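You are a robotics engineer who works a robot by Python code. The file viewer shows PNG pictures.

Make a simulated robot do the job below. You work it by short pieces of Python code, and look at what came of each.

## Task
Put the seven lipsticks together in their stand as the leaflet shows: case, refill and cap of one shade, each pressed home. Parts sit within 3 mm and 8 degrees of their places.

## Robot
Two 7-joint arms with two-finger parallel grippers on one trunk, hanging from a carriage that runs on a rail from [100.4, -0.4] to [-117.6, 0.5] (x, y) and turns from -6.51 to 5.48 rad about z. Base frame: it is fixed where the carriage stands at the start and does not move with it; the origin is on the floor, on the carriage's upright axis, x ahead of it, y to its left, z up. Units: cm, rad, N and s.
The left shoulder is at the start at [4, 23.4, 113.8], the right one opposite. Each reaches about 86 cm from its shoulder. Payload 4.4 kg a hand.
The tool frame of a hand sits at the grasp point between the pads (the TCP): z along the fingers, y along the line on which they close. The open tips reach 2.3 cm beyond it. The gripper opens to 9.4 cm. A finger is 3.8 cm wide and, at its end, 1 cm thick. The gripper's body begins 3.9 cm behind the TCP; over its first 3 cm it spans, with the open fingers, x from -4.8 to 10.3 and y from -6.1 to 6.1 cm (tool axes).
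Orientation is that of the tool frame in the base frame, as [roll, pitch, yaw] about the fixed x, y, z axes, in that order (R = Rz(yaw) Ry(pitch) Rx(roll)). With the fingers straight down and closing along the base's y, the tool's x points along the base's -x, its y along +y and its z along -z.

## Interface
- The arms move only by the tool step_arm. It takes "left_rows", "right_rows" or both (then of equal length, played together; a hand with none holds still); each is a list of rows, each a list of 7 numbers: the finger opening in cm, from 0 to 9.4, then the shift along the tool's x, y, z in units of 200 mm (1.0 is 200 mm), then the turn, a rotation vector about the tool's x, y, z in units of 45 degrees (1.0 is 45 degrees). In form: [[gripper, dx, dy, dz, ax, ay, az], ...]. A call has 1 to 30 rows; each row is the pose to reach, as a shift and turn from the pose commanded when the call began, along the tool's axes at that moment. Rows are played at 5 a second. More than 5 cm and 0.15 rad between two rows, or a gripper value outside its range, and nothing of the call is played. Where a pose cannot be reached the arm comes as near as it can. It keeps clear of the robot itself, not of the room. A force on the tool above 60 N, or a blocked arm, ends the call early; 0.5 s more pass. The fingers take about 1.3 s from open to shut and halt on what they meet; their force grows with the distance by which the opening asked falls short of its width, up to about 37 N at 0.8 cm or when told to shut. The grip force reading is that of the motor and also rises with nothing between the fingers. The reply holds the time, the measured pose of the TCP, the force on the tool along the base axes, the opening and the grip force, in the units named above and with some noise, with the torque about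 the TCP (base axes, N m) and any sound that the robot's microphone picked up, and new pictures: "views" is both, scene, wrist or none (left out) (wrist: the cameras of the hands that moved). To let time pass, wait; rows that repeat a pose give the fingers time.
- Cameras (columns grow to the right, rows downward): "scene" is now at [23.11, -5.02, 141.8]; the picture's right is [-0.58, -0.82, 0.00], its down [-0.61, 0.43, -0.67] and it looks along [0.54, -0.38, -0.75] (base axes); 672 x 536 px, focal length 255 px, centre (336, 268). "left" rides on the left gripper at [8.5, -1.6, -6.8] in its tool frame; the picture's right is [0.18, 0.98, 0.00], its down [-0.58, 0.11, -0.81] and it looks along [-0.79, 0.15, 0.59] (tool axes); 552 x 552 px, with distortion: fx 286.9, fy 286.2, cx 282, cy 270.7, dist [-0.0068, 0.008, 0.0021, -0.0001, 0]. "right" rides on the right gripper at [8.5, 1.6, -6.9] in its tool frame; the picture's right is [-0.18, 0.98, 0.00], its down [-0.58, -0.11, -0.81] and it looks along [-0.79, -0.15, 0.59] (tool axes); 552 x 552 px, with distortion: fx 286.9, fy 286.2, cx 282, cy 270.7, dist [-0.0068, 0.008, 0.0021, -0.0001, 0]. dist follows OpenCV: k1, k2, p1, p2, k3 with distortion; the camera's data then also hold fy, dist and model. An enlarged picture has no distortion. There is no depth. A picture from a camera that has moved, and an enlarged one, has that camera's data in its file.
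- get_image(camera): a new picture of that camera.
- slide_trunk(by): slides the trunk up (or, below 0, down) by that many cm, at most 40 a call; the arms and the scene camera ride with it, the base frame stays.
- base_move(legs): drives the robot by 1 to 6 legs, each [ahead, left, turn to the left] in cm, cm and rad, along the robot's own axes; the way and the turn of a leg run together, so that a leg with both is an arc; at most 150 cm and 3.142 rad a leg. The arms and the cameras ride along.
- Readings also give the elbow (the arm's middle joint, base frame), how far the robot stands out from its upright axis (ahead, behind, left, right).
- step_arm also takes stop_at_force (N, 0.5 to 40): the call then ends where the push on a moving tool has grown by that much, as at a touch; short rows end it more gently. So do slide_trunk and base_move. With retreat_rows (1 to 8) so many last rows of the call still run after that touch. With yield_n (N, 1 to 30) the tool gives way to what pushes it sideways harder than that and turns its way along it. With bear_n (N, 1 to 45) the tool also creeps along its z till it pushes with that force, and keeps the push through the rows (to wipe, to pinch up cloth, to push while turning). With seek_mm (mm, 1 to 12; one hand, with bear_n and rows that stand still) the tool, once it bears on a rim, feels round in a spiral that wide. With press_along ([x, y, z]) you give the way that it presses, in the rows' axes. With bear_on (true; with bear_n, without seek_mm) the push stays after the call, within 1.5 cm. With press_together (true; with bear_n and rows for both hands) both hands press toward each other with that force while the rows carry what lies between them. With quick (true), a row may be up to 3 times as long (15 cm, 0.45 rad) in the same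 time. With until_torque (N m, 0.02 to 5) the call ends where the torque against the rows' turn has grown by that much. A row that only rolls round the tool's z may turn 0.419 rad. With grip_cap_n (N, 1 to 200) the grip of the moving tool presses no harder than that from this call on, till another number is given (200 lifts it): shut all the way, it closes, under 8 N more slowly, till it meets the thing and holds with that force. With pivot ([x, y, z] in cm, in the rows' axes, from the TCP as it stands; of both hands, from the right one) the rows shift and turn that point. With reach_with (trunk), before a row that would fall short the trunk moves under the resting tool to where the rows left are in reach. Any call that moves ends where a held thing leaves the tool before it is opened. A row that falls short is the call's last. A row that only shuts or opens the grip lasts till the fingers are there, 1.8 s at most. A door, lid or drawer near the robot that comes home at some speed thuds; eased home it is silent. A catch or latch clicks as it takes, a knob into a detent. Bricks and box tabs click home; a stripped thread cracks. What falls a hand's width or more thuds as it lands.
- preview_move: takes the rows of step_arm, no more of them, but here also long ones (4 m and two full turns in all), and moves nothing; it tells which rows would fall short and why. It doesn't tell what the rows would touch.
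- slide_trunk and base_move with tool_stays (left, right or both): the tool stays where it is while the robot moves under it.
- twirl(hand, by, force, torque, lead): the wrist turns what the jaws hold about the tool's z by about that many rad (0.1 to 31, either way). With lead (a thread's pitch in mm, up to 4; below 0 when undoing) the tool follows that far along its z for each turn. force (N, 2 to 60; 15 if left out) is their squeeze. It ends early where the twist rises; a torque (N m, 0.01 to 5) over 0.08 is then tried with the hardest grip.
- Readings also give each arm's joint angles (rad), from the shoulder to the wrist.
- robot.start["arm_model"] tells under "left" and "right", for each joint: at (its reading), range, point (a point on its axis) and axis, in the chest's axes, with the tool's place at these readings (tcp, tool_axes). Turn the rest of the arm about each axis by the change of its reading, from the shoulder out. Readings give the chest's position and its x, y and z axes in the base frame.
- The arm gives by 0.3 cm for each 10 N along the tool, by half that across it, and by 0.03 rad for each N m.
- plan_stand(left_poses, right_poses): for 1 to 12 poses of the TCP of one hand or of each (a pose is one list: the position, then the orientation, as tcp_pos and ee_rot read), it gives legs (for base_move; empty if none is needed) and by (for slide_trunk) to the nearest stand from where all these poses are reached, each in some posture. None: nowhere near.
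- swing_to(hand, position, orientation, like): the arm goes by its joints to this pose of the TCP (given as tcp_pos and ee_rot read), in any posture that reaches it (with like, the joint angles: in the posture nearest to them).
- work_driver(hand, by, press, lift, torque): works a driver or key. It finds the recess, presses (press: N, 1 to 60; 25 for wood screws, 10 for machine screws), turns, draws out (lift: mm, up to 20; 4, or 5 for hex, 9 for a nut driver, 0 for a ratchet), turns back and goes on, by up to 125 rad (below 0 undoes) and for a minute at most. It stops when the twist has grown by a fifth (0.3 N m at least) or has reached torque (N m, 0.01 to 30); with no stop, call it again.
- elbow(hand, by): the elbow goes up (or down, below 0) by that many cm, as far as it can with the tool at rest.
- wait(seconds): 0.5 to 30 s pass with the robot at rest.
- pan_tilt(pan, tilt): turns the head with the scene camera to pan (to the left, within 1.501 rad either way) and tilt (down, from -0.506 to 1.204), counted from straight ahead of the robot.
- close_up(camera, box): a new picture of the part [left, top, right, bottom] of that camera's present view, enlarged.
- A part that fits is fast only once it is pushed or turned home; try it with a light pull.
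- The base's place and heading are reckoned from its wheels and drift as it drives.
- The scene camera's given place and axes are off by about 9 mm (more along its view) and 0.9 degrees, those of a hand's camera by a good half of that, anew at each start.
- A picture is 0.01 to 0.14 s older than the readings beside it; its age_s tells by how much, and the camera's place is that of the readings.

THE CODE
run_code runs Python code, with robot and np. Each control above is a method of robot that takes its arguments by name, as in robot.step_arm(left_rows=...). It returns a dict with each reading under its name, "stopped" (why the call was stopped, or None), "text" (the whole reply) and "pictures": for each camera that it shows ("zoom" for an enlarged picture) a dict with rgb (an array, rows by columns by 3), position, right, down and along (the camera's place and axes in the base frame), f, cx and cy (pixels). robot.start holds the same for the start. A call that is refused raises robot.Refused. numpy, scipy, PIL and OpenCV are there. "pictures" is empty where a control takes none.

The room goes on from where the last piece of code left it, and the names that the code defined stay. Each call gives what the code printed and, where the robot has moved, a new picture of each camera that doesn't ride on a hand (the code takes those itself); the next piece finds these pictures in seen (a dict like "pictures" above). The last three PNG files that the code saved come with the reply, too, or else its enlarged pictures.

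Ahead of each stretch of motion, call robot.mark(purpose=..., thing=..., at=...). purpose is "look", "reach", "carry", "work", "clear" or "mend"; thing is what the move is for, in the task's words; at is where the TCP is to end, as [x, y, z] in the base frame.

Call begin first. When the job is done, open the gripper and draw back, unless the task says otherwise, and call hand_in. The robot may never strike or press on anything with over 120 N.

Request:
begin()

```text
The code runs in /workdir/runs/start0.
time_s: 0.0
left_tcp_pos: [44.79, -0.34, 106.66]
left_ee_rot: [-3.14, 0.0, 3.14]
left_force: [0.6, 0.6, 0.1]
left_wrist_torque: [0.04, 0.01, 0.01]
left_width: 9.39
left_finger_force: 0.2
left_joint angles: [1.408, 0.227, -1.119, 1.817, 1.51, -2.011, 1.541]
left_elbow: [40.92, 29.35, 109.17]
right_tcp_pos: [33.38, -44.22, 111.21]
right_ee_rot: [-3.14, 0.0, -3.14]
right_force: [-0.7, 0.8, 1.0]
right_wrist_torque: [-0.02, 0.02, 0.0]
right_width: 9.41
right_finger_force: 0.0
right_joint angles: [0.239, 1.878, -0.01, 2.169, 1.95, -1.592, 0.562]
right_elbow: [4.44, -58.98, 125.23]
trunk travel left (down, up): [-27.5, 49.5]
robot x, y, heading: [0.07, 0.09, -0.004]
stands out: [49.7, 9.4, 35.9, 67.2]
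chest position: [-0.06, 0.09, 113.78]
chest axes: [[1.0, 0.0, 0.0], [0.0, 1.0, 0.0], [0.0, 0.0, 1.0]]
head pan, tilt: [-0.614, 0.841]
at 0 s; pictures: scene
```

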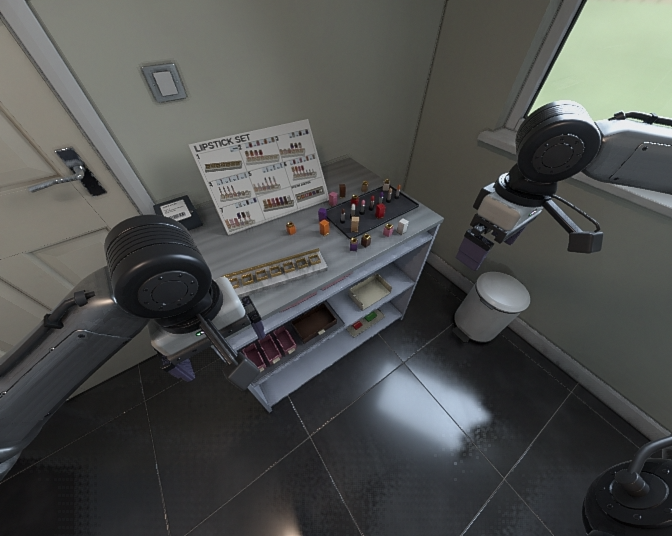

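```python
import cv2, json
from PIL import Image
print({k:(v if k not in('pictures',) else None) for k,v in robot.start.items()})
def save(p,name):
    Image.fromarray(p['rgb']).save(name)
r=robot.close_up(camera='scene',box=[185,115,335,240]); save(r['pictures']['zoom'],'leaf.png'); print(r['text']); 
r=robot.close_up(camera='scene',box=[305,160,435,265]); save(r['pictures']['zoom'],'parts.png'); Z1=r['pictures']['zoom']
r=robot.close_up(camera='scene',box=[215,210,335,305]); save(r['pictures']['zoom'],'stand.png'); Z2=r['pictures']['zoom']
print({k:v for k,v in Z1.items() if k!='rgb'},Z1['rgb'].shape)
```

```text
{'stopped': None, 'text': 'time_s: 0.0\nleft_tcp_pos: [44.79, -0.34, 106.66]\nleft_ee_rot: [-3.14, 0.0, 3.14]\nleft_force: [0.6, 0.6, 0.1]\nleft_wrist_torque: [0.04, 0.01, 0.01]\nleft_width: 9.39\nleft_finger_force: 0.2\nleft_joint angles: [1.408, 0.227, -1.119, 1.817, 1.51, -2.011, 1.541]\nleft_elbow: [40.92, 29.35, 109.17]\nright_tcp_pos: [33.38, -44.22, 111.21]\nright_ee_rot: [-3.14, 0.0, -3.14]\nright_force: [-0.7, 0.8, 1.0]\nright_wrist_torque: [-0.02, 0.02, 0.0]\nright_width: 9.41\nright_finger_force: 0.0\nright_joint angles: [0.239, 1.878, -0.01, 2.169, 1.95, -1.592, 0.562]\nright_elbow: [4.44, -58.98, 125.23]\ntrunk travel left (down, up): [-27.5, 49.5]\nrobot x, y, heading: [0.07, 0.09, -0.004]\nstands out: [49.7, 9.4, 35.9, 67.2]\nchest position: [-0.06, 0.09, 113.78]\nchest axes: [[1.0, 0.0, 0.0], [0.0, 1.0, 0.0], [0.0, 0.0, 1.0]]\nhead pan, tilt: [-0.614, 0.841]', 'time_s': 0.0, 'left_tcp_pos': [44.79, -0.34, 106.66], 'left_ee_rot': [-3.14, 0.0, 3.14], 'left_force': [0.6, 0.6, 0.1], 'left_wrist_torque': [0.04, 0.01, 0.01], 'left_width': 9.39, 'left_finger_force': 0.2, 'left_joint angles': [1.408, 0.227, -1.119, 1.817, 1.51, -2.011, 1.541], 'left_elbow':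 [40.92, 29.35, 109.17], 'right_tcp_pos': [33.38, -44.22, 111.21], 'right_ee_rot': [-3.14, 0.0, -3.14], 'right_force': [-0.7, 0.8, 1.0], 'right_wrist_torque': [-0.02, 0.02, 0.0], 'right_width': 9.41, 'right_finger_force': 0.0, 'right_joint angles': [0.239, 1.878, -0.01, 2.169, 1.95, -1.592, 0.562], 'right_elbow': [4.44, -58.98, 125.23], 'trunk travel left (down, up)': [-27.5, 49.5], 'robot x, y, heading': [0.07, 0.09, -0.004], 'stands out': [49.7, 9.4, 35.9, 67.2], 'chest position': [-0.06, 0.09, 113.78], 'chest axes': [[1.0, 0.0, 0.0], [0.0, 1.0, 0.0], [0.0, 0.0, 1.0]], 'head pan, tilt': [-0.614, 0.841], 'pictures': None, 'arm_model': {'left': {'at': [1.40866, 0.22672, -1.11823, 1.81724, 1.50971, -2.0101, 1.54043], 'range': [[-1.15192, 2.96706], [-0.40143, 2.56563], [-2.56563, 2.56563], [0.03491, 2.51327], [-2.86234, 2.86234], [-2.00713, 2.00713], [-3.00197, 3.00197]], 'point': [[4.0, 16.14, 0.0], [4.0, 23.44, 0.0], [14.8, 25.96, -1.77], [40.86, 29.12, -4.64], [44.27, 19.71, -0.39], [44.87, -0.32, 9.02], [44.87, -0.32, 3.52]], 'axis': [[0.0, -1.0, 0.0], [0.1615, 0.0, 0.9869], [-0.9616, -0.2249, 0.1573], [-0.0482, -0.426, -0.9034], [-0.0275, 0.9047, -0.4251], [-0.9995, -0.0304, 0.0001], [0.0001, -0.0001, 1.0]], 'slides': [False, False, False, False, False, False, False], 'tcp': [44.87, -0.32, -7.18], 'tool_axes': [[-1.0, -0.0001, 0.0001], [-0.0001, 1.0, 0.0001], [-0.0001, 0.0001, -1.0]]}, 'right': {'at': [0.23841, 1.87867, -0.01082, 2.16892, 1.94988, -1.59226, 0.56147], 'range': [[-1.15192, 2.96706], [-0.40143, 2.56563], [-2.56563, 2.56563], [0.03491, 2.51327], [-2.86234, 2.86234], [-2.00713, 2.00713], [-3.00197, 3.00197]], 'point': [[4.0, -16.14, 0.0], [4.0, -23.43, 0.0], [3.2, -34.14, 3.31], [4.37, -59.13, 11.74], [14.7, -56.04, 13.12], [33.41, -44.22, 13.58], [33.41,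 -44.23, 8.08]], 'axis': [[0.0, -1.0, 0.0], [-0.9717, 0.0, -0.2361], [-0.0716, -0.953, 0.2945], [-0.2146, 0.3031, 0.9285], [0.8453, 0.5339, 0.0211], [0.534, -0.8455, 0.0008], [0.0, -0.0009, -1.0]], 'slides': [False, False, False, False, False, False, False], 'tcp': [33.41, -44.24, -2.62], 'tool_axes': [[-1.0, -0.0018, 0.0], [-0.0018, 1.0, -0.0009], [0.0, -0.0009, -1.0]]}}}
4.29 times; it has an f, cx and cy of its own
{'position': array([ 23.11,  -5.02, 141.8 ]), 'right': array([-0.5768, -0.8169,  0.    ]), 'down': array([-0.6092,  0.4301, -0.6663]), 'along': array([ 0.5443, -0.3843, -0.7457]), 'f': 1299.8, 'cx': 162.4, 'cy': 551.3, 'age_s': 0.045} (536, 672, 3)
at 0 s; pictures: leaf.png, parts.png, stand.png
```

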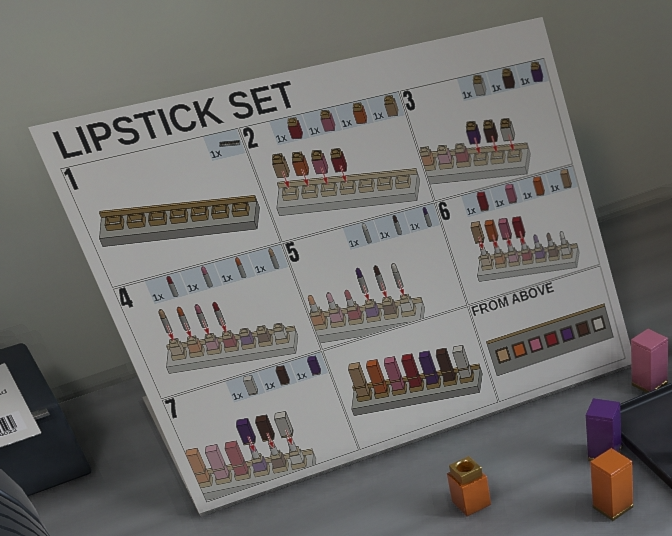

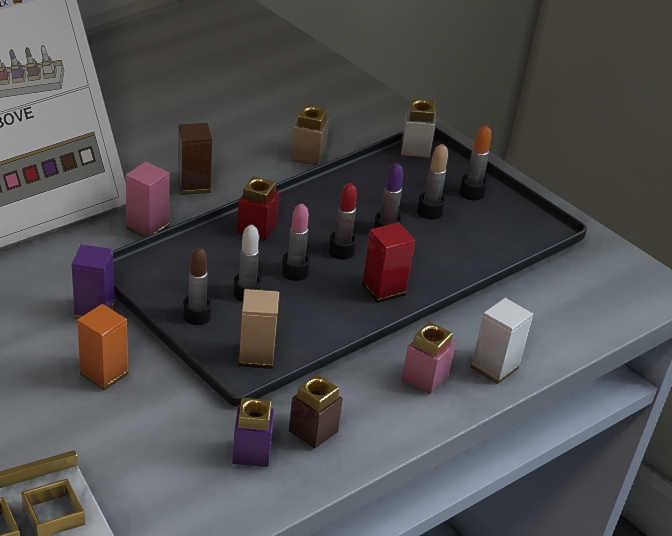

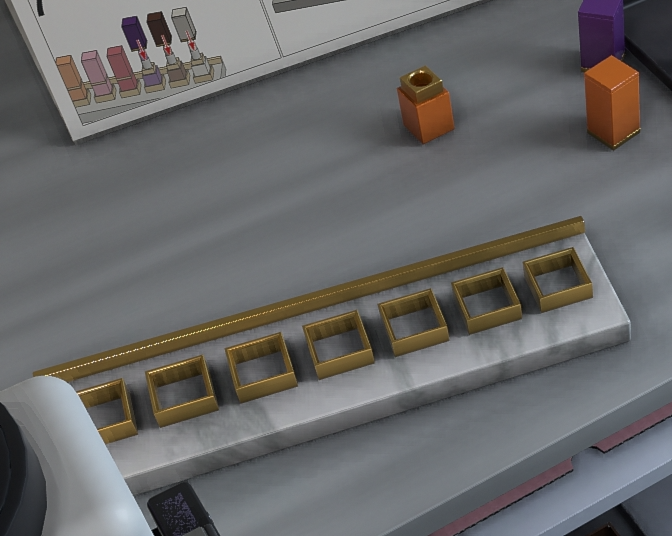

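```python
r=robot.close_up(camera='scene',box=[190,128,280,200]); save(r['pictures']['zoom'],'leaf1.png')
r=robot.close_up(camera='scene',box=[250,120,335,190]); save(r['pictures']['zoom'],'leaf2.png')
r=robot.close_up(camera='scene',box=[240,170,330,235]); save(r['pictures']['zoom'],'leaf3.png')
```

```text
at 0 s; pictures: leaf1.png, leaf2.png, leaf3.png
```

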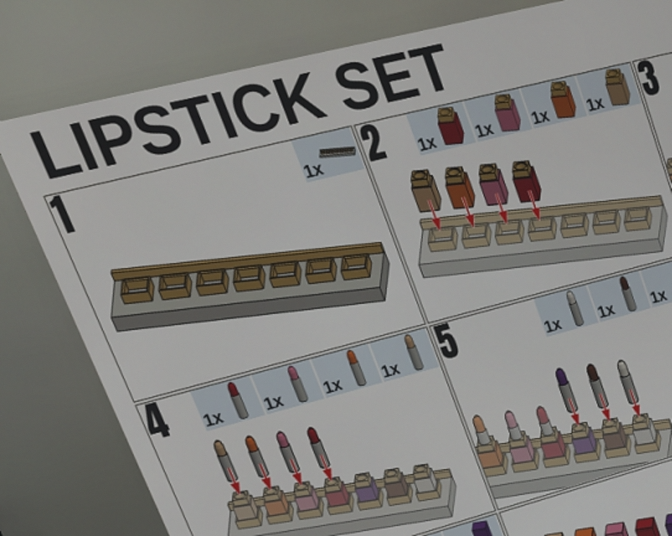

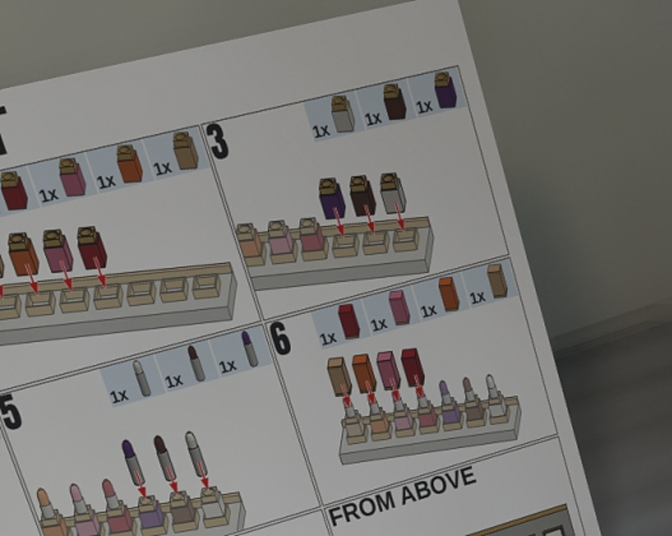

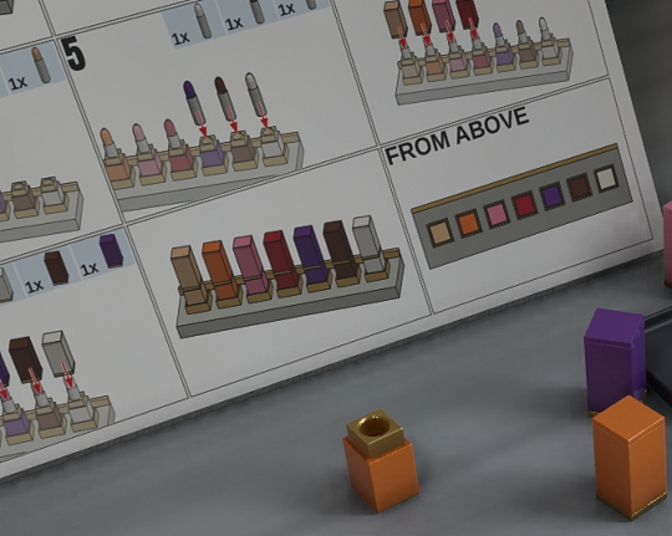

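```python
L0=robot.get_image(camera='left')['pictures']['left']; R0=robot.get_image(camera='right')['pictures']['right']; S0=robot.get_image(camera='scene')['pictures']['scene']
for p in (L0,R0,S0): print({k:v for k,v in p.items() if k!='rgb'})
def up(p,name,s=2,box=None):
    im=p['rgb'] if isinstance(p,dict) else p
    if box: im=im[box[1]:box[3],box[0]:box[2]]
    Image.fromarray(cv2.resize(im,None,fx=s,fy=s,interpolation=cv2.INTER_CUBIC)).save(name)
up(L0,'L0.png');up(R0,'R0.png')
```

```text
{'position': array([ 36.4 ,  -1.96, 113.37]), 'right': array([-0.184 ,  0.9829,  0.001 ]), 'down': array([0.5822, 0.1081, 0.8058]), 'along': array([ 0.792 ,  0.1488, -0.5922]), 'f': 286.9, 'cx': 282.0, 'cy': 270.7, 'fy': 286.2, 'dist': array([-0.0068,  0.008 ,  0.0021, -0.0001,  0.    ]), 'model': 'radial', 'age_s': 0.03}
{'position': array([ 24.85, -42.65, 118.06]), 'right': array([ 0.1824,  0.9832, -0.0015]), 'down': array([ 0.5818, -0.1067,  0.8063]), 'along': array([ 0.7926, -0.1479, -0.5914]), 'f': 286.9, 'cx': 282.0, 'cy': 270.7, 'fy': 286.2, 'dist': array([-0.0068,  0.008 ,  0.0021, -0.0001,  0.    ]), 'model': 'radial', 'age_s': 0.017}
{'position': array([ 23.11,  -5.02, 141.8 ]), 'right': array([-0.5768, -0.8169,  0.    ]), 'down': array([-0.6092,  0.4301, -0.6663]), 'along': array([ 0.5443, -0.3843, -0.7457]), 'f': 254.6, 'cx': 336.0, 'cy': 268.0, 'age_s': 0.045}
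at 0 s; pictures: L0.png, R0.png
```

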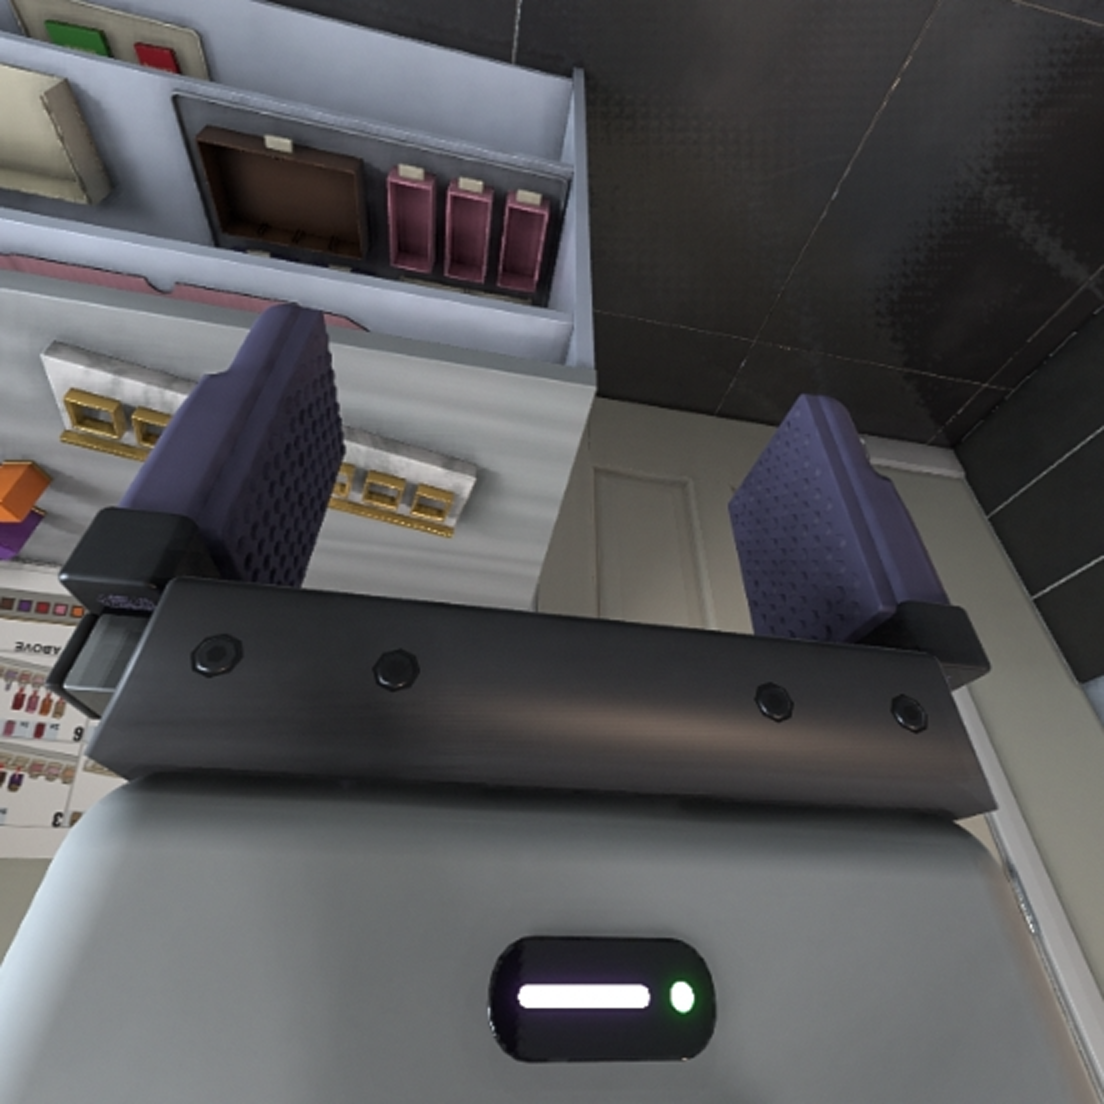

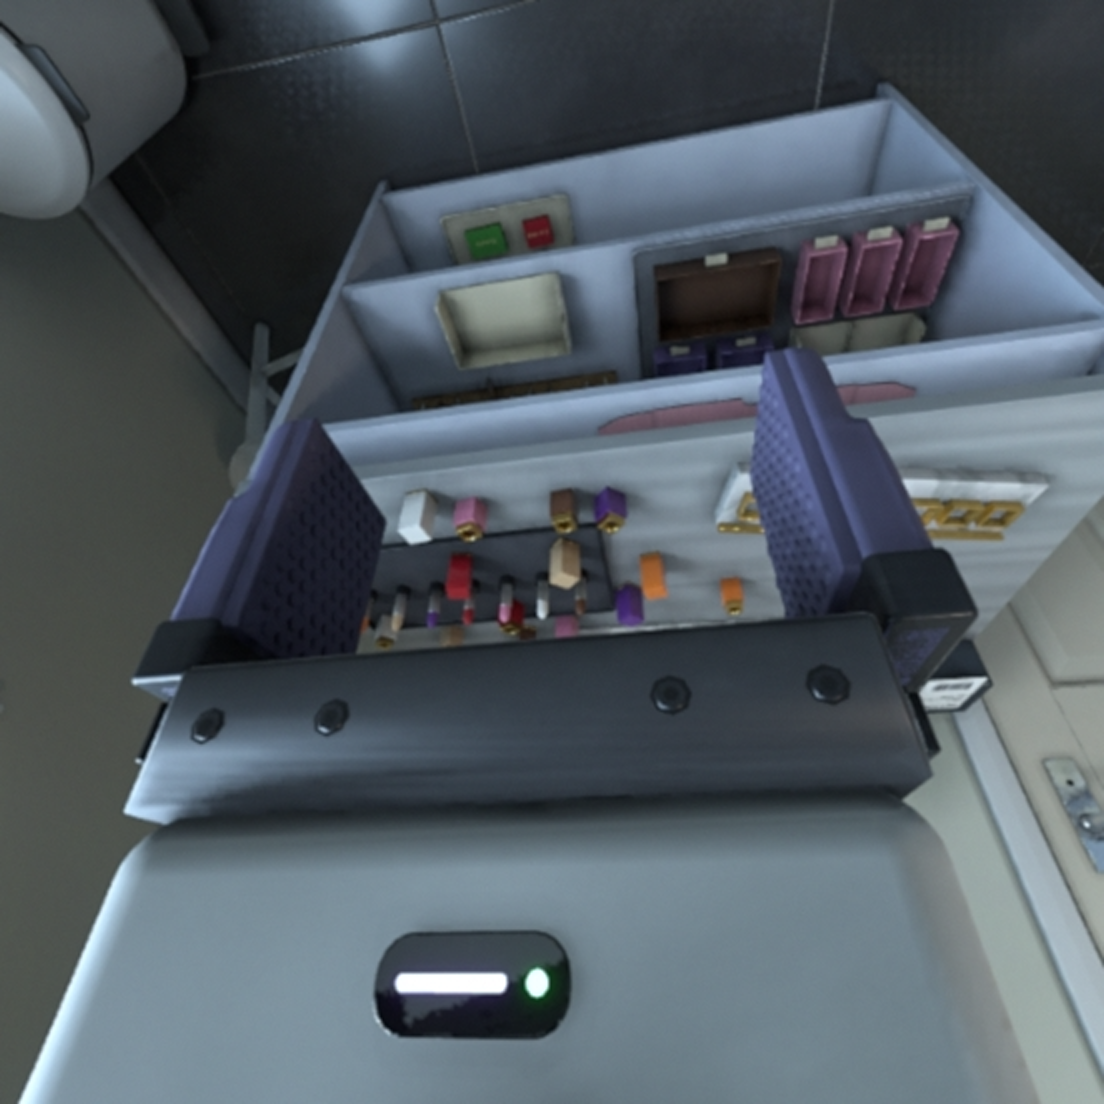

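```python
ZL1=robot.close_up(camera='left',box=[10,160,110,260])['pictures']['zoom']; save(ZL1,'a.png')
ZL2=robot.close_up(camera='left',box=[150,190,250,290])['pictures']['zoom']; save(ZL2,'b.png')
ZR1=robot.close_up(camera='right',box=[260,225,380,345])['pictures']['zoom']; save(ZR1,'c.png')
for p in (ZL1,ZL2,ZR1): print({k:v for k,v in p.items() if k!='rgb'},p['rgb'].shape)
```

```text
{'position': array([ 36.4 ,  -1.96, 113.37]), 'right': array([-0.184 ,  0.9829,  0.001 ]), 'down': array([0.5822, 0.1081, 0.8058]), 'along': array([ 0.792 ,  0.1488, -0.5922]), 'f': 1573.4, 'cx': 1493.8, 'cy': 612.2, 'age_s': 0.03} (552, 552, 3)
{'position': array([ 36.4 ,  -1.96, 113.37]), 'right': array([-0.184 ,  0.9829,  0.001 ]), 'down': array([0.5822, 0.1081, 0.8058]), 'along': array([ 0.792 ,  0.1488, -0.5922]), 'f': 1574.6, 'cx': 726.6, 'cy': 445.8, 'age_s': 0.03} (552, 552, 3)
{'position': array([ 24.85, -42.65, 118.06]), 'right': array([ 0.1824,  0.9832, -0.0015]), 'down': array([ 0.5818, -0.1067,  0.8063]), 'along': array([ 0.7926, -0.1479, -0.5914]), 'f': 1315.3, 'cx': 101.6, 'cy': 210.7, 'age_s': 0.017} (552, 552, 3)
at 0 s; pictures: a.png, b.png, c.png
```

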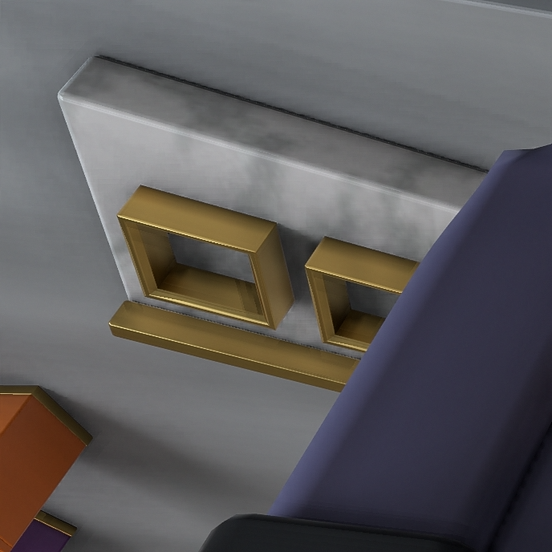

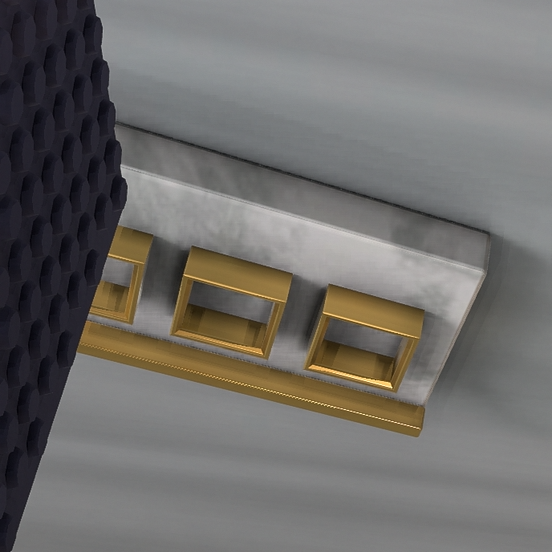

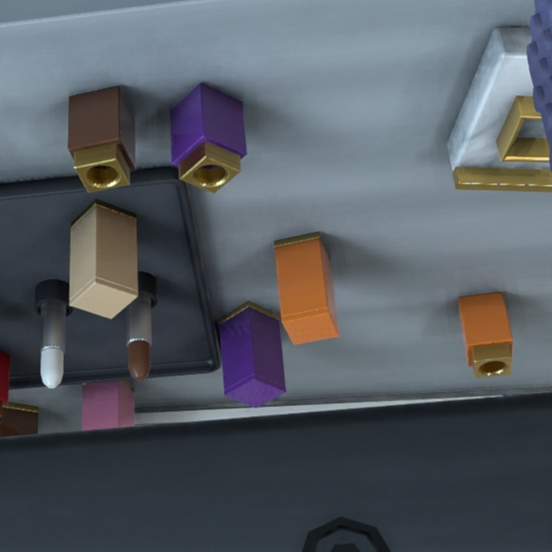

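```python
def ray(p,u,v):
    if 'dist' in p and p.get('dist') is not None:
        K=np.array([[p['f'],0,p['cx']],[0,p['fy'],p['cy']],[0,0,1]])
        x,y=cv2.undistortPoints(np.array([[[u,v]]],float),K,np.array(p['dist']))[0,0]
    else:
        x=(u-p['cx'])/p['f']; y=(v-p['cy'])/p.get('fy',p['f'])
    d=np.array(p['along'])+x*np.array(p['right'])+y*np.array(p['down'])
    return np.array(p['position'],float),d/np.linalg.norm(d)
def tri(*obs):
    A=np.zeros((3,3));b=np.zeros(3);rs=[ray(*o) for o in obs]
    for o,d in rs:
        M=np.eye(3)-np.outer(d,d);A+=M;b+=M@o
    X=np.linalg.solve(A,b)
    return X.round(2),[round(float(np.linalg.norm(np.cross(X-o,d))),2) for o,d in rs]
def onz(p,u,v,z):
    o,d=ray(p,u,v); return o+d*(z-o[2])/d[2]
def proj(p,X):
    X=np.atleast_2d(X)-np.array(p['position'])
    c=np.stack([X@np.array(p['right']),X@np.array(p['down']),X@np.array(p['along'])],1)
    if 'dist' in p and p.get('dist') is not None:
        K=np.array([[p['f'],0,p['cx']],[0,p['fy'],p['cy']],[0,0,1]])
        return cv2.projectPoints(c,np.zeros(3),np.zeros(3),K,np.array(p['dist']))[0][:,0]
    return np.stack([p['cx']+p['f']*c[:,0]/c[:,2],p['cy']+p['f']*c[:,1]/c[:,2]],1)
print('marble top',tri((Z2,630,322),(ZL1,60,96)))
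print('marble bot',tri((Z2,629,342),(ZL1,95,56),(ZR1,496,29)))
for a,b in [((524,262),(274,328)),((573,248),(146,296)),((592,283),(118,215)),((541,297),(254,252))]:
    print('s7',tri((Z2,*a),(ZL1,*b)))
print('purple',tri((Z1,255,408),(ZR1,210,174)))
print('brown',tri((Z1,319,388),(ZR1,102,175)))
print('orange',tri((Z2,422,77),(ZR1,492,367)))
print('beige cap top',tri((Z1,261,300),(ZR1,103,297)))
print('white tip',tri((Z1,250,226),(ZR1,51,387)))
print('table corner',tri((L0,596/2,386/2),(R0,1104/2,400/2)))
```

```text
marble top (array([ 72.47, -37.29,  74.92]), [1.26, 1.26])
marble bot (array([ 68.46, -33.78,  78.08]), [1.58, 1.49, 0.32])
s7 (array([ 80.86, -34.71,  75.11]), [1.14, 1.14])
s7 (array([ 79.39, -37.6 ,  75.83]), [1.2, 1.2])
s7 (array([ 75.87, -36.78,  75.95]), [1.24, 1.24])
s7 (array([ 77.32, -33.85,  75.29]), [1.2, 1.2])
purple (array([ 71.65, -46.81,  83.05]), [1.11, 1.11])
brown (array([ 70.75, -51.52,  83.1 ]), [1.09, 1.09])
orange (array([ 92.36, -33.53,  82.7 ]), [1.16, 1.16])
beige cap top (array([ 79.41, -53.17,  84.07]), [1.26, 1.26])
white tip (array([ 86.16, -57.27,  84.97]), [1.19, 1.19])
table corner (array([73.75,  7.5 , 67.99]), [2.05, 2.05])
at 0 s; pictures: none, as the robot has not moved
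```

```python
import time,os; print(os.cpu_count())
up(S0,'S0.png',2)
```

```text
2
at 0 s; pictures: S0.png
```

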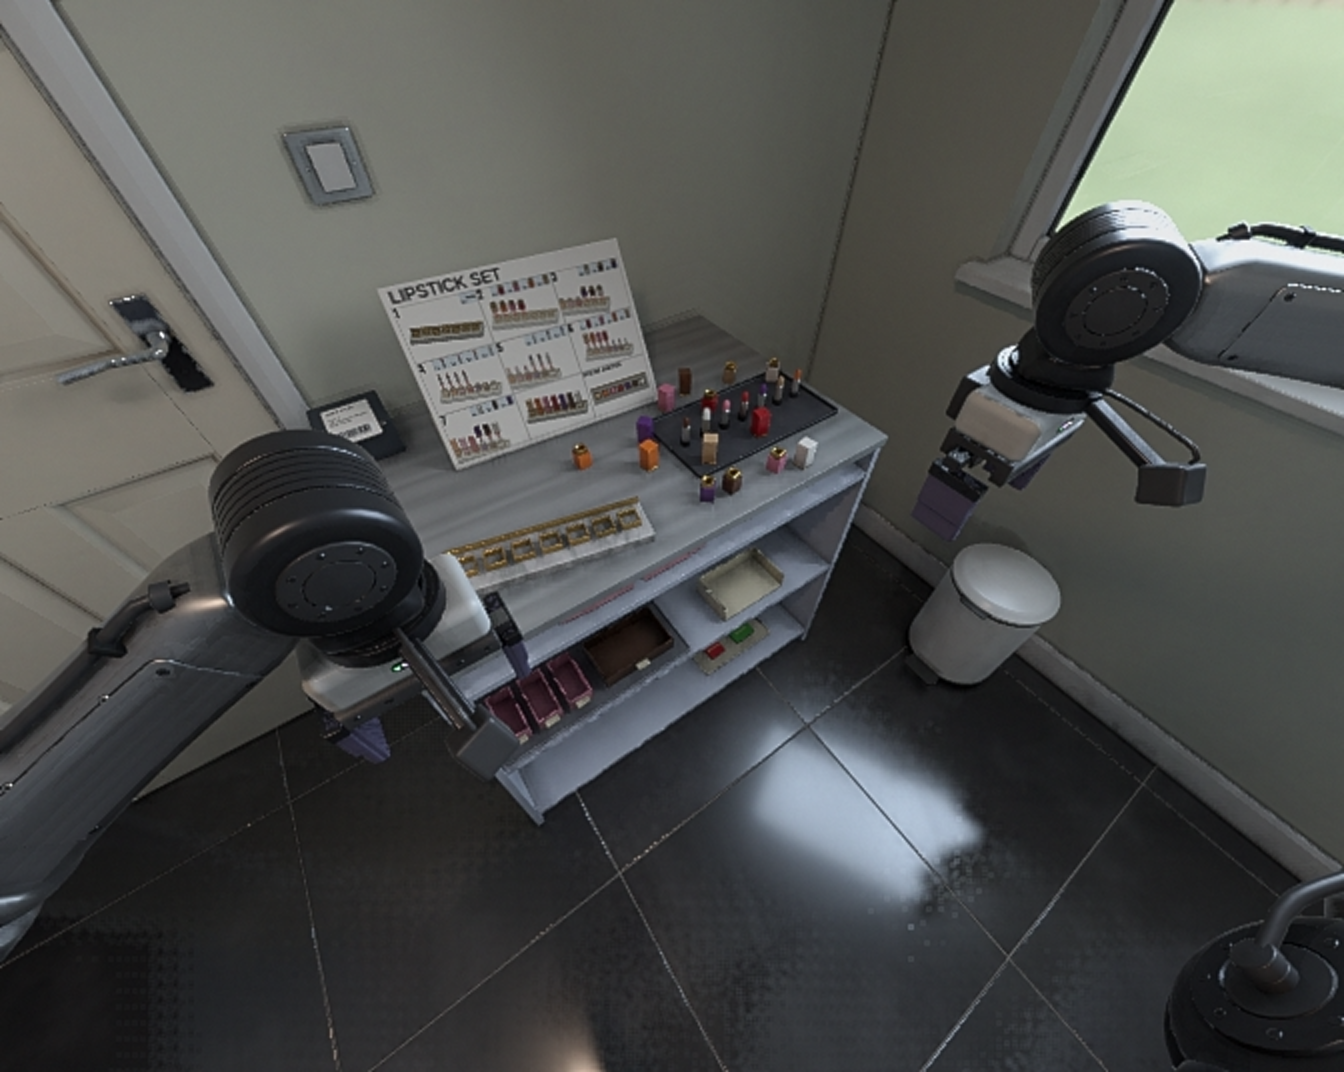

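```python
from scipy.optimize import least_squares
from scipy.spatial.transform import Rotation as Rot
def corr(p,x):
    q=dict(p); R=Rot.from_rotvec(x[3:]).as_matrix()
    q['position']=np.array(p['position'])+x[:3]
    for k in('right','down','along'): q[k]=R@np.array(p[k])
    return q
pts={
'mtop':[('s',Z2,630,322),('l',ZL1,60,96)],
'mbot':[('s',Z2,629,342),('l',ZL1,95,56),('r',ZR1,496,29)],
'a':[('s',Z2,524,262),('l',ZL1,274,328)],
'b':[('s',Z2,573,248),('l',ZL1,146,296),('r',ZR1,501,160)],
'c':[('s',Z2,592,283),('l',ZL1,118,215)],
'd':[('s',Z2,541,297),('l',ZL1,254,252)],
'rail':[('s',Z2,582,217),('l',ZL1,110,336),('r',ZR1,455,189)],
's2a':[('s',Z2,146,372),('l',ZL2,268,358)],
's2b':[('s',Z2,204,355),('l',ZL2,171,335)],
's2c':[('s',Z2,216,395),('l',ZL2,183,276)],
's2d':[('s',Z2,157,412),('l',ZL2,285,301)],
'purple':[('s',Z1,255,408),('r',ZR1,210,174)],
'brown':[('s',Z1,319,388),('r',ZR1,102,175)],
'orange':[('s',Z2,422,77),('r',ZR1,492,367)],
'bcap':[('s',Z1,261,300),('r',ZR1,103,297)],
'wtip':[('s',Z1,250,226),('r',ZR1,51,387)],
'f1':[('s',S0,541/2,823/2),('l',L0,580/2,70/2),('r',R0,885/2,85/2)],
'f2':[('s',S0,805/2,638/2),('r',R0,385/2,182/2)],
'f3':[('s',S0,807/2,724/2),('r',R0,437/2,22/2)],
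}
names=list(pts); X0=np.array([tri(*[o[1:] for o in pts[n]])[0] for n in names])
def res(x):
    c={'s':x[:6],'l':x[6:12],'r':x[12:18]}; X=x[18:].reshape(-1,3); r=[]
    for n,P in zip(names,X):
        for k,p,u,v in pts[n]:
            r+=list((proj(corr(p,c[k]),P)[0]-[u,v])/(2.0 if p['f']>500 else 1.0))
        if n[0]=='f': r.append(P[2]/0.3)
    zs=[X[names.index(n)][2] for n in('a','b','c','d','s2a','s2b','s2c','s2d')]; r+=list((zs-np.mean(zs))/0.03)
    zs=[X[names.index(n)][2] for n in('purple','brown','orange')]; r+=list((zs-np.mean(zs))/0.03)
    r+=list(x[:3]/0.6)+list(x[3:6]/0.01)
    for i in(6,12): r+=list(x[i:i+3]/0.35)+list(x[i+3:i+6]/0.008)
    return np.array(r)
s=least_squares(res,np.r_[np.zeros(18),X0.ravel()],loss='soft_l1'); print(s.cost); print(s.x[:18].reshape(3,6).round(3))
for n,P in zip(names,s.x[18:].reshape(-1,3)): print(n,P.round(2))
cs=s.x[:6]
```

```text
9.493108836225844
[[-0.051  0.017 -1.223  0.012  0.015 -0.002]
 [ 0.506 -0.124  0.121 -0.007 -0.005  0.003]
 [-0.426  0.117  0.123  0.004  0.002  0.006]]
mtop [ 67.47 -33.07  80.03]
mbot [ 67.43 -33.02  78.44]
a [ 73.7  -30.07  81.33]
b [ 73.04 -33.    81.33]
c [ 70.08 -32.34  81.33]
d [ 70.78 -29.42  81.33]
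rail [ 75.08 -34.9   81.18]
s2a [78.46 -9.46 81.33]
s2b [ 77.84 -12.44  81.33]
s2c [ 74.9  -11.83  81.33]
s2d [75.52 -8.84 81.33]
purple [ 70.36 -45.86  82.44]
brown [ 69.52 -50.55  82.44]
orange [ 90.17 -32.63  82.44]
bcap [ 77.7  -52.    83.57]
wtip [ 83.98 -55.86  84.68]
f1 [ 6.488e+01  5.000e+00 -4.000e-02]
f2 [ 6.389e+01 -8.369e+01  2.000e-02]
f3 [ 4.407e+01 -6.585e+01 -1.000e-02]
at 0 s; pictures: none, as the robot has not moved
```

```python
Z1c=corr(Z1,cs);Z2c=corr(Z2,cs);S0c=corr(S0,cs)
ZT=78.4
case0={'purple':onz(Z1c,255,408,82.44),'brown':onz(Z1c,319,388,82.44),'pink':onz(Z1c,433,334,82.44),'red':onz(Z1c,260,185,82.7),'beige':onz(Z1c,312,113,82.44),'white':onz(Z1c,422,105,82.44),'orange':onz(Z2c,422,77,82.44)}
cap0={'beige':onz(Z1c,261,300,83.57),'red':onz(Z1c,391,235,83.57),'white':onz(Z1c,508,312,83.4),'orange':onz(Z1c,103,319,83.4),'purple':onz(Z1c,94,255,83.4),'pink':onz(Z1c,148,174,83.4),'brown':onz(Z1c,195,130,83.4)}
ref0={n:onz(Z1c,*uv,84.68) for n,uv in dict(brown=(199,249),white=(250,226),pink=(301,205),red=(349,184),purple=(396,164),beige=(441,145),orange=(485,127)).items()}
for d in(case0,cap0,ref0): print({k:v.round(1).tolist() for k,v in d.items()})
print('leaflet bottom',onz(S0c,457/2,470/2,ZT),onz(S0c,660/2,402/2,ZT))
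print('table',onz(S0c,887/2,438/2,ZT),onz(S0c,698/2,314/2,ZT))
print('tray',[onz(Z1c,*uv,ZT+.6).round(1) for uv in[(238,400),(588,228),(440,125),(108,262)]])
for uv in[(378/2,289/2),(615/2,240/2)]:
    print([onz(S0c,*uv,z).round(1) for z in(98,101,104,107)])
print('wall right',onz(S0c,1160/2,765/2,0),onz(S0c,870/2,535/2,0),'door',onz(S0c,135/2,800/2,0),onz(S0c,310/2,715/2,0))
print('sill',[onz(S0c,958/2,275/2,z).round(1) for z in (85,90,95,100)])
```

```text
{'purple': [70.4, -45.9, 82.4], 'brown': [69.5, -50.5, 82.4], 'pink': [69.2, -60.5, 82.4], 'red': [89.9, -61.5, 82.7], 'beige': [95.9, -71.7, 82.4], 'white': [91.5, -80.0, 82.4], 'orange': [90.3, -32.7, 82.4]}
{'beige': [77.9, -52.2, 83.6], 'red': [78.3, -64.6, 83.6], 'white': [67.2, -65.4, 83.4], 'orange': [82.7, -42.2, 83.4], 'purple': [89.1, -45.7, 83.4], 'pink': [95.2, -54.7, 83.4], 'brown': [98.2, -61.3, 83.4]}
{'brown': [83.9, -51.2, 84.7], 'white': [83.9, -55.8, 84.7], 'pink': [83.8, -60.5, 84.7], 'red': [83.8, -65.1, 84.7], 'purple': [83.8, -69.8, 84.7], 'beige': [83.7, -74.4, 84.7], 'orange': [83.6, -79.0, 84.7]}
leaflet bottom [102.16000037 -13.18749534  78.4       ] [ 98.17933758 -55.08564328  78.4       ]
table [ 63.0624731 -84.0844992  78.4      ] [124.38372649 -84.91556052  78.4       ]
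tray [array([ 74.6, -47.9,  79. ]), array([ 74.4, -82.7,  79. ]), array([ 92.2, -83.5,  79. ]), array([ 92.8, -49.2,  79. ])]
[array([135.5, -16.4,  98. ]), array([127.6, -15.6, 101. ]), array([119.7, -14.8, 104. ]), array([111.8, -14. , 107. ])]
[array([130.5, -65.6,  98. ]), array([122.9, -61.4, 101. ]), array([115.3, -57.1, 104. ]), array([107.8, -52.8, 107. ])]
wall right [ -16.97826985 -133.38052122    0.        ] [  80.38883225 -133.91243003    0.        ] door [128.48028353  86.34345558   0.        ] [126.47887074  46.00410557   0.        ]
sill [array([  91.7, -143.7,   85. ]), array([  85.6, -131.2,   90. ]), array([  79.4, -118.7,   95. ]), array([  73.2, -106.3,  100. ])]
at 0 s; pictures: none, as the robot has not moved
```

```python
AM=robot.start['arm_model']
def fk(q,side='right'):
    m=AM[side]; T=np.eye(4); P=[]
    for i in range(7):
        a=np.array(m['axis'][i]);a=a/np.linalg.norm(a);p=np.array(m['point'][i])
        R=cv2.Rodrigues(a*(q[i]-m['at'][i]))[0]; A=np.eye(4);A[:3,:3]=R;A[:3,3]=p-R@p
        P.append(T[:3,:3]@p+T[:3,3]); T=T@A
    return T[:3,:3]@np.array(m['tcp'])+T[:3,3], T[:3,:3]@np.array(m['tool_axes']).T, P
def Rdown(yaw): return Rot.from_euler('xyz',[np.pi,0,yaw]).as_matrix()
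def ik(p,R,q0,side='right'):
    lo,hi=np.array(AM[side]['range']).T
    def f(q):
        pp,RR,_=fk(q,side); return np.r_[pp-p,30*cv2.Rodrigues(RR@R.T)[0].ravel(),0.05*(q-q0)]
    s=least_squares(f,np.clip(q0,lo+.03,hi-.03),bounds=(lo+.02,hi-.02),max_nfev=60)
    return s.x,np.linalg.norm(s.fun[:6])
def tochest(p,yaw,bx,h,cz):
    Rb=Rot.from_euler('z',h).as_matrix(); return Rb.T@(np.array(p)-[bx,0,cz]),Rb.T@Rdown(yaw)
d2r=np.pi/180
s7=np.array([71.9,-31.2,0]);rowd=np.array([.225,.974,0])
tests={'s1':(s7+6*4.23*rowd+[0,0,83.5],-103),'s4':(s7+3*4.23*rowd+[0,0,83.5],-103),'s7':(s7+[0,0,83.5],-103),'s7hi':(s7+[0,0,93],-103),'s5hi':(s7+2*4.23*rowd+[0,0,93],-103),
'white':([91.5,-80,82.5],-120),'beige':([95.9,-71.7,82.5],-120),'oref':([83.6,-79,83.5],-90),'bcap':([98.2,-61.3,83.5],-120),'purple':([70.4,-45.9,82.5],-120)}
q0=np.array(AM['right']['at'])
for bx,h,cz in[(50,0,114),(52,0,118),(55,-.17,114),(57,-.17,118),(57,-.17,122),(60,-.3,118),(50,.2,114)]:
    print(bx,h,cz)
    for n,(p,y) in tests.items():
        q,e=ik(*tochest(p,y*d2r,bx,h,cz),q0); print('  ',n,round(e,2),q.round(2),(fk(q)[2][3]).round(0))
print(robot.plan_stand(right_poses=[list(map(float,p))+[np.pi,0,y*d2r] for p,y in tests.values()]))
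```

```text
50 0 114
   s1 11.43 [-1.13  2.55  0.73  2.49  1.33 -0.8   0.47] [ 34. -43.  12.]
   s4 2.72 [ 0.9   0.9  -1.48  2.49  1.01 -1.64  0.22] [ 24. -51. -16.]
   s7 4.03 [ 1.35  1.4  -2.04  2.49  1.04 -1.21 -0.15] [ 13. -60.  -3.]
   s7hi 7.51 [ 2.24  1.42 -2.55  2.49  1.5  -1.32 -0.32] [ 11. -60.   3.]
   s5hi 7.27 [-1.13  2.24  0.8   2.49  1.53 -1.12  0.12] [ 27. -52.   9.]
   white 0.0 [ 0.89  1.11 -0.67  0.46  1.2  -1.43 -1.8 ] [ 20. -56. -10.]
   beige 0.0 [ 0.71  1.14 -0.61  0.91  1.23 -1.48 -1.43] [ 17. -57. -11.]
   oref 0.0 [ 0.12  1.39 -0.28  0.99  1.5  -1.35 -2.11] [  8. -60.  -7.]
   bcap 0.0 [ 0.6   1.14 -0.56  1.28  1.21 -1.55 -1.1 ] [ 16. -57. -13.]
   purple 0.0 [-0.05  1.94 -0.9   2.39  1.05 -0.67 -0.14] [  6. -59.  11.]
52 0 118
   s1 0.0 [ 0.59  0.46 -1.29  2.35  0.76 -1.96  0.24] [ 24. -37. -29.]
   s4 1.87 [ 0.84  0.91 -1.61  2.49  0.83 -1.57  0.25] [ 23. -51. -17.]
   s7 2.94 [ 1.26  1.37 -2.14  2.49  0.81 -1.14 -0.04] [ 13. -60.  -5.]
   s7hi 7.91 [ 2.03  1.44 -2.55  2.49  1.3  -1.22 -0.29] [ 11. -60.   1.]
   s5hi 7.82 [ 1.9   0.84 -2.46  2.49  1.31 -1.01  0.25] [ 30. -50.   6.]
   white 0.0 [ 0.77  1.11 -0.64  0.47  1.26 -1.36 -1.81] [ 19. -56. -12.]
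   beige 0.0 [ 0.6   1.16 -0.61  0.92  1.28 -1.39 -1.43] [ 16. -57. -12.]
   oref 0.0 [ 0.03  1.39 -0.31  0.98  1.58 -1.23 -2.13] [  7. -60.  -8.]
   bcap 0.0 [ 0.49  1.16 -0.56  1.3   1.23 -1.45 -1.09] [ 14. -57. -13.]
   purple 0.0 [-0.14  1.86 -0.93  2.35  0.85 -0.65 -0.02] [  7. -60.   8.]
55 -0.17 114
   s1 15.51 [-1.13  2.55  0.79  2.49  1.44 -0.79  0.26] [ 34. -43.  12.]
   s4 3.38 [ 1.19  0.72 -1.84  2.49  1.03 -1.51  0.32] [ 32. -46. -12.]
   s7 4.8 [ 1.    1.28 -1.66  2.49  1.02 -1.34 -0.23] [ 15. -58.  -8.]
   s7hi 8.4 [ 2.18  1.17 -2.55  2.49  1.53 -1.16 -0.32] [ 19. -57.   7.]
   s5hi 8.09 [-1.13  2.47  0.81  2.49  1.55 -1.03  0.14] [ 33. -45.  11.]
   white 0.0 [ 0.95  1.01 -0.74  0.6   1.16 -1.47 -1.74] [ 23. -54. -11.]
   beige 0.0 [ 0.83  1.03 -0.72  0.97  1.17 -1.52 -1.42] [ 21. -54. -13.]
   oref 0.0 [ 0.51  1.27 -0.51  1.05  1.34 -1.45 -2.1 ] [ 13. -59. -10.]
   bcap 0.0 [ 0.75  1.02 -0.7   1.33  1.16 -1.6  -1.09] [ 20. -54. -14.]
   purple 0.0 [-0.17  1.85 -0.67  2.42  1.06 -0.82 -0.24] [  8. -60.   8.]
57 -0.17 118
   s1 0.0 [ 0.62  0.35 -1.44  2.37  0.73 -1.99  0.25] [ 25. -33. -29.]
   s4 2.45 [ 0.78  0.77 -1.6   2.49  0.79 -1.67  0.18] [ 24. -47. -21.]
   s7 3.61 [ 1.03  1.27 -1.9   2.49  0.81 -1.23 -0.13] [ 15. -58.  -8.]
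   s7hi 8.74 [ 1.97  1.2  -2.55  2.49  1.3  -1.1  -0.26] [ 19. -58.   3.]
   s5hi 8.6 [ 1.7   0.75 -2.22  2.49  1.3  -1.17  0.23] [ 33. -47.   2.]
   white 0.0 [ 0.85  1.01 -0.72  0.6   1.2  -1.39 -1.76] [ 22. -54. -12.]
   beige 0.0 [ 0.73  1.04 -0.7   0.98  1.19 -1.44 -1.42] [ 20. -55. -14.]
   oref 0.0 [ 0.39  1.27 -0.5   1.03  1.37 -1.35 -2.12] [ 11. -59. -11.]
   bcap 0.0 [ 0.64  1.03 -0.67  1.35  1.15 -1.52 -1.1 ] [ 18. -55. -15.]
   purple 0.0 [-0.19  1.76 -0.76  2.38  0.91 -0.81 -0.2 ] [  7. -61.   5.]
57 -0.17 122
   s1 0.0 [ 0.43  0.36 -1.35  2.29  0.55 -1.97  0.05] [ 20. -34. -32.]
   s4 0.0 [ 0.28  0.75 -1.17  2.48  0.55 -1.82 -0.13] [ 13. -47. -28.]
   s7 0.74 [ 0.19  1.22 -1.08  2.49  0.66 -1.4  -0.28] [  8. -58. -15.]
   s7hi 6.92 [ 1.62  1.24 -2.34  2.49  1.08 -1.14 -0.18] [ 18. -58.  -1.]
   s5hi 6.8 [ 1.17  0.89 -1.81  2.49  1.07 -1.47  0.15] [ 28. -51. -11.]
   white 0.0 [ 0.9   0.91 -0.76  0.37  1.19 -1.3  -1.87] [ 25. -52. -13.]
   beige 0.0 [ 0.72  0.98 -0.73  0.88  1.18 -1.36 -1.47] [ 21. -53. -15.]
   oref 0.0 [ 0.41  1.2  -0.55  0.94  1.35 -1.29 -2.17] [ 13. -58. -13.]
   bcap 0.0 [ 0.63  1.   -0.74  1.28  1.14 -1.43 -1.12] [ 19. -54. -16.]
   purple 0.0 [-0.2   1.63 -0.77  2.29  0.85 -0.85 -0.23] [  6. -61.  -0.]
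60 -0.3 118
   s1 0.0 [ 0.65  0.28 -1.55  2.37  0.73 -1.99  0.24] [ 26. -31. -29.]
   s4 2.43 [ 1.04  0.65 -1.91  2.49  0.83 -1.55  0.29] [ 31. -44. -17.]
   s7 3.51 [ 0.69  1.2  -1.49  2.49  0.82 -1.39 -0.29] [ 15. -57. -13.]
   s7hi 8.6 [ 1.96  1.04 -2.55  2.49  1.31 -1.04 -0.25] [ 24. -55.   5.]
   s5hi 9.19 [-1.13  2.55  0.63  2.49  1.42 -0.84  0.08] [ 34. -43.  11.]
   white 0.0 [ 0.96  0.89 -0.8   0.57  1.15 -1.4  -1.78] [ 26. -51. -13.]
   beige 0.0 [ 0.84  0.92 -0.79  0.97  1.14 -1.46 -1.44] [ 24. -52. -15.]
   oref 0.0 [ 0.62  1.15 -0.63  1.02  1.26 -1.42 -2.15] [ 16. -57. -12.]
   bcap 0.0 [ 0.76  0.92 -0.78  1.34  1.11 -1.55 -1.12] [ 22. -52. -16.]
   purple 0.0 [-0.18  1.64 -0.64  2.37  0.97 -0.99 -0.38] [  7. -61.   0.]
50 0.2 114
   s1 0.09 [ 0.62  0.61 -1.19  2.49  0.89 -1.99  0.44] [ 24. -42. -26.]
   s4 6.22 [ 1.17  1.06 -1.89  2.49  1.   -1.36  0.38] [ 23. -55.  -9.]
   s7 6.51 [ 1.78  1.76 -2.55  2.49  0.99 -1.16 -0.28] [ -1. -61.  -4.]
   s7hi 10.44 [-0.5   2.55 -0.62  2.49  2.05 -0.14 -0.87] [ 21. -46.  25.]
   s5hi 11.16 [ 2.14  1.17 -2.55  2.49  1.54 -1.16  0.04] [ 19. -57.   7.]
   white 0.0 [ 0.06  1.4  -0.27  0.66  1.63 -1.31 -1.74] [  7. -60.  -7.]
   beige 0.0 [-0.18  1.49 -0.2   1.04  1.7  -1.2  -1.4 ] [  6. -61.  -4.]
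   oref 0.0 [ 0.32  1.76 -1.3   1.05  2.36 -0.9  -2.33] [  4. -61.   4.]
   bcap 0.0 [-0.3   1.64 -0.22  1.41  1.74 -1.07 -1.05] [  7. -61.   1.]
   purple 0.0 [ 0.18  2.06 -1.42  2.43  0.76 -0.46  0.09] [  2. -58.  15.]
{'stopped': None, 'text': 'legs: [[96.97, -0.42, 0.0]]\nby: 10.0', 'legs': [[96.97, -0.42, 0.0]], 'by': 10.0, 'pictures': {}}
at 0 s; pictures: scene
```

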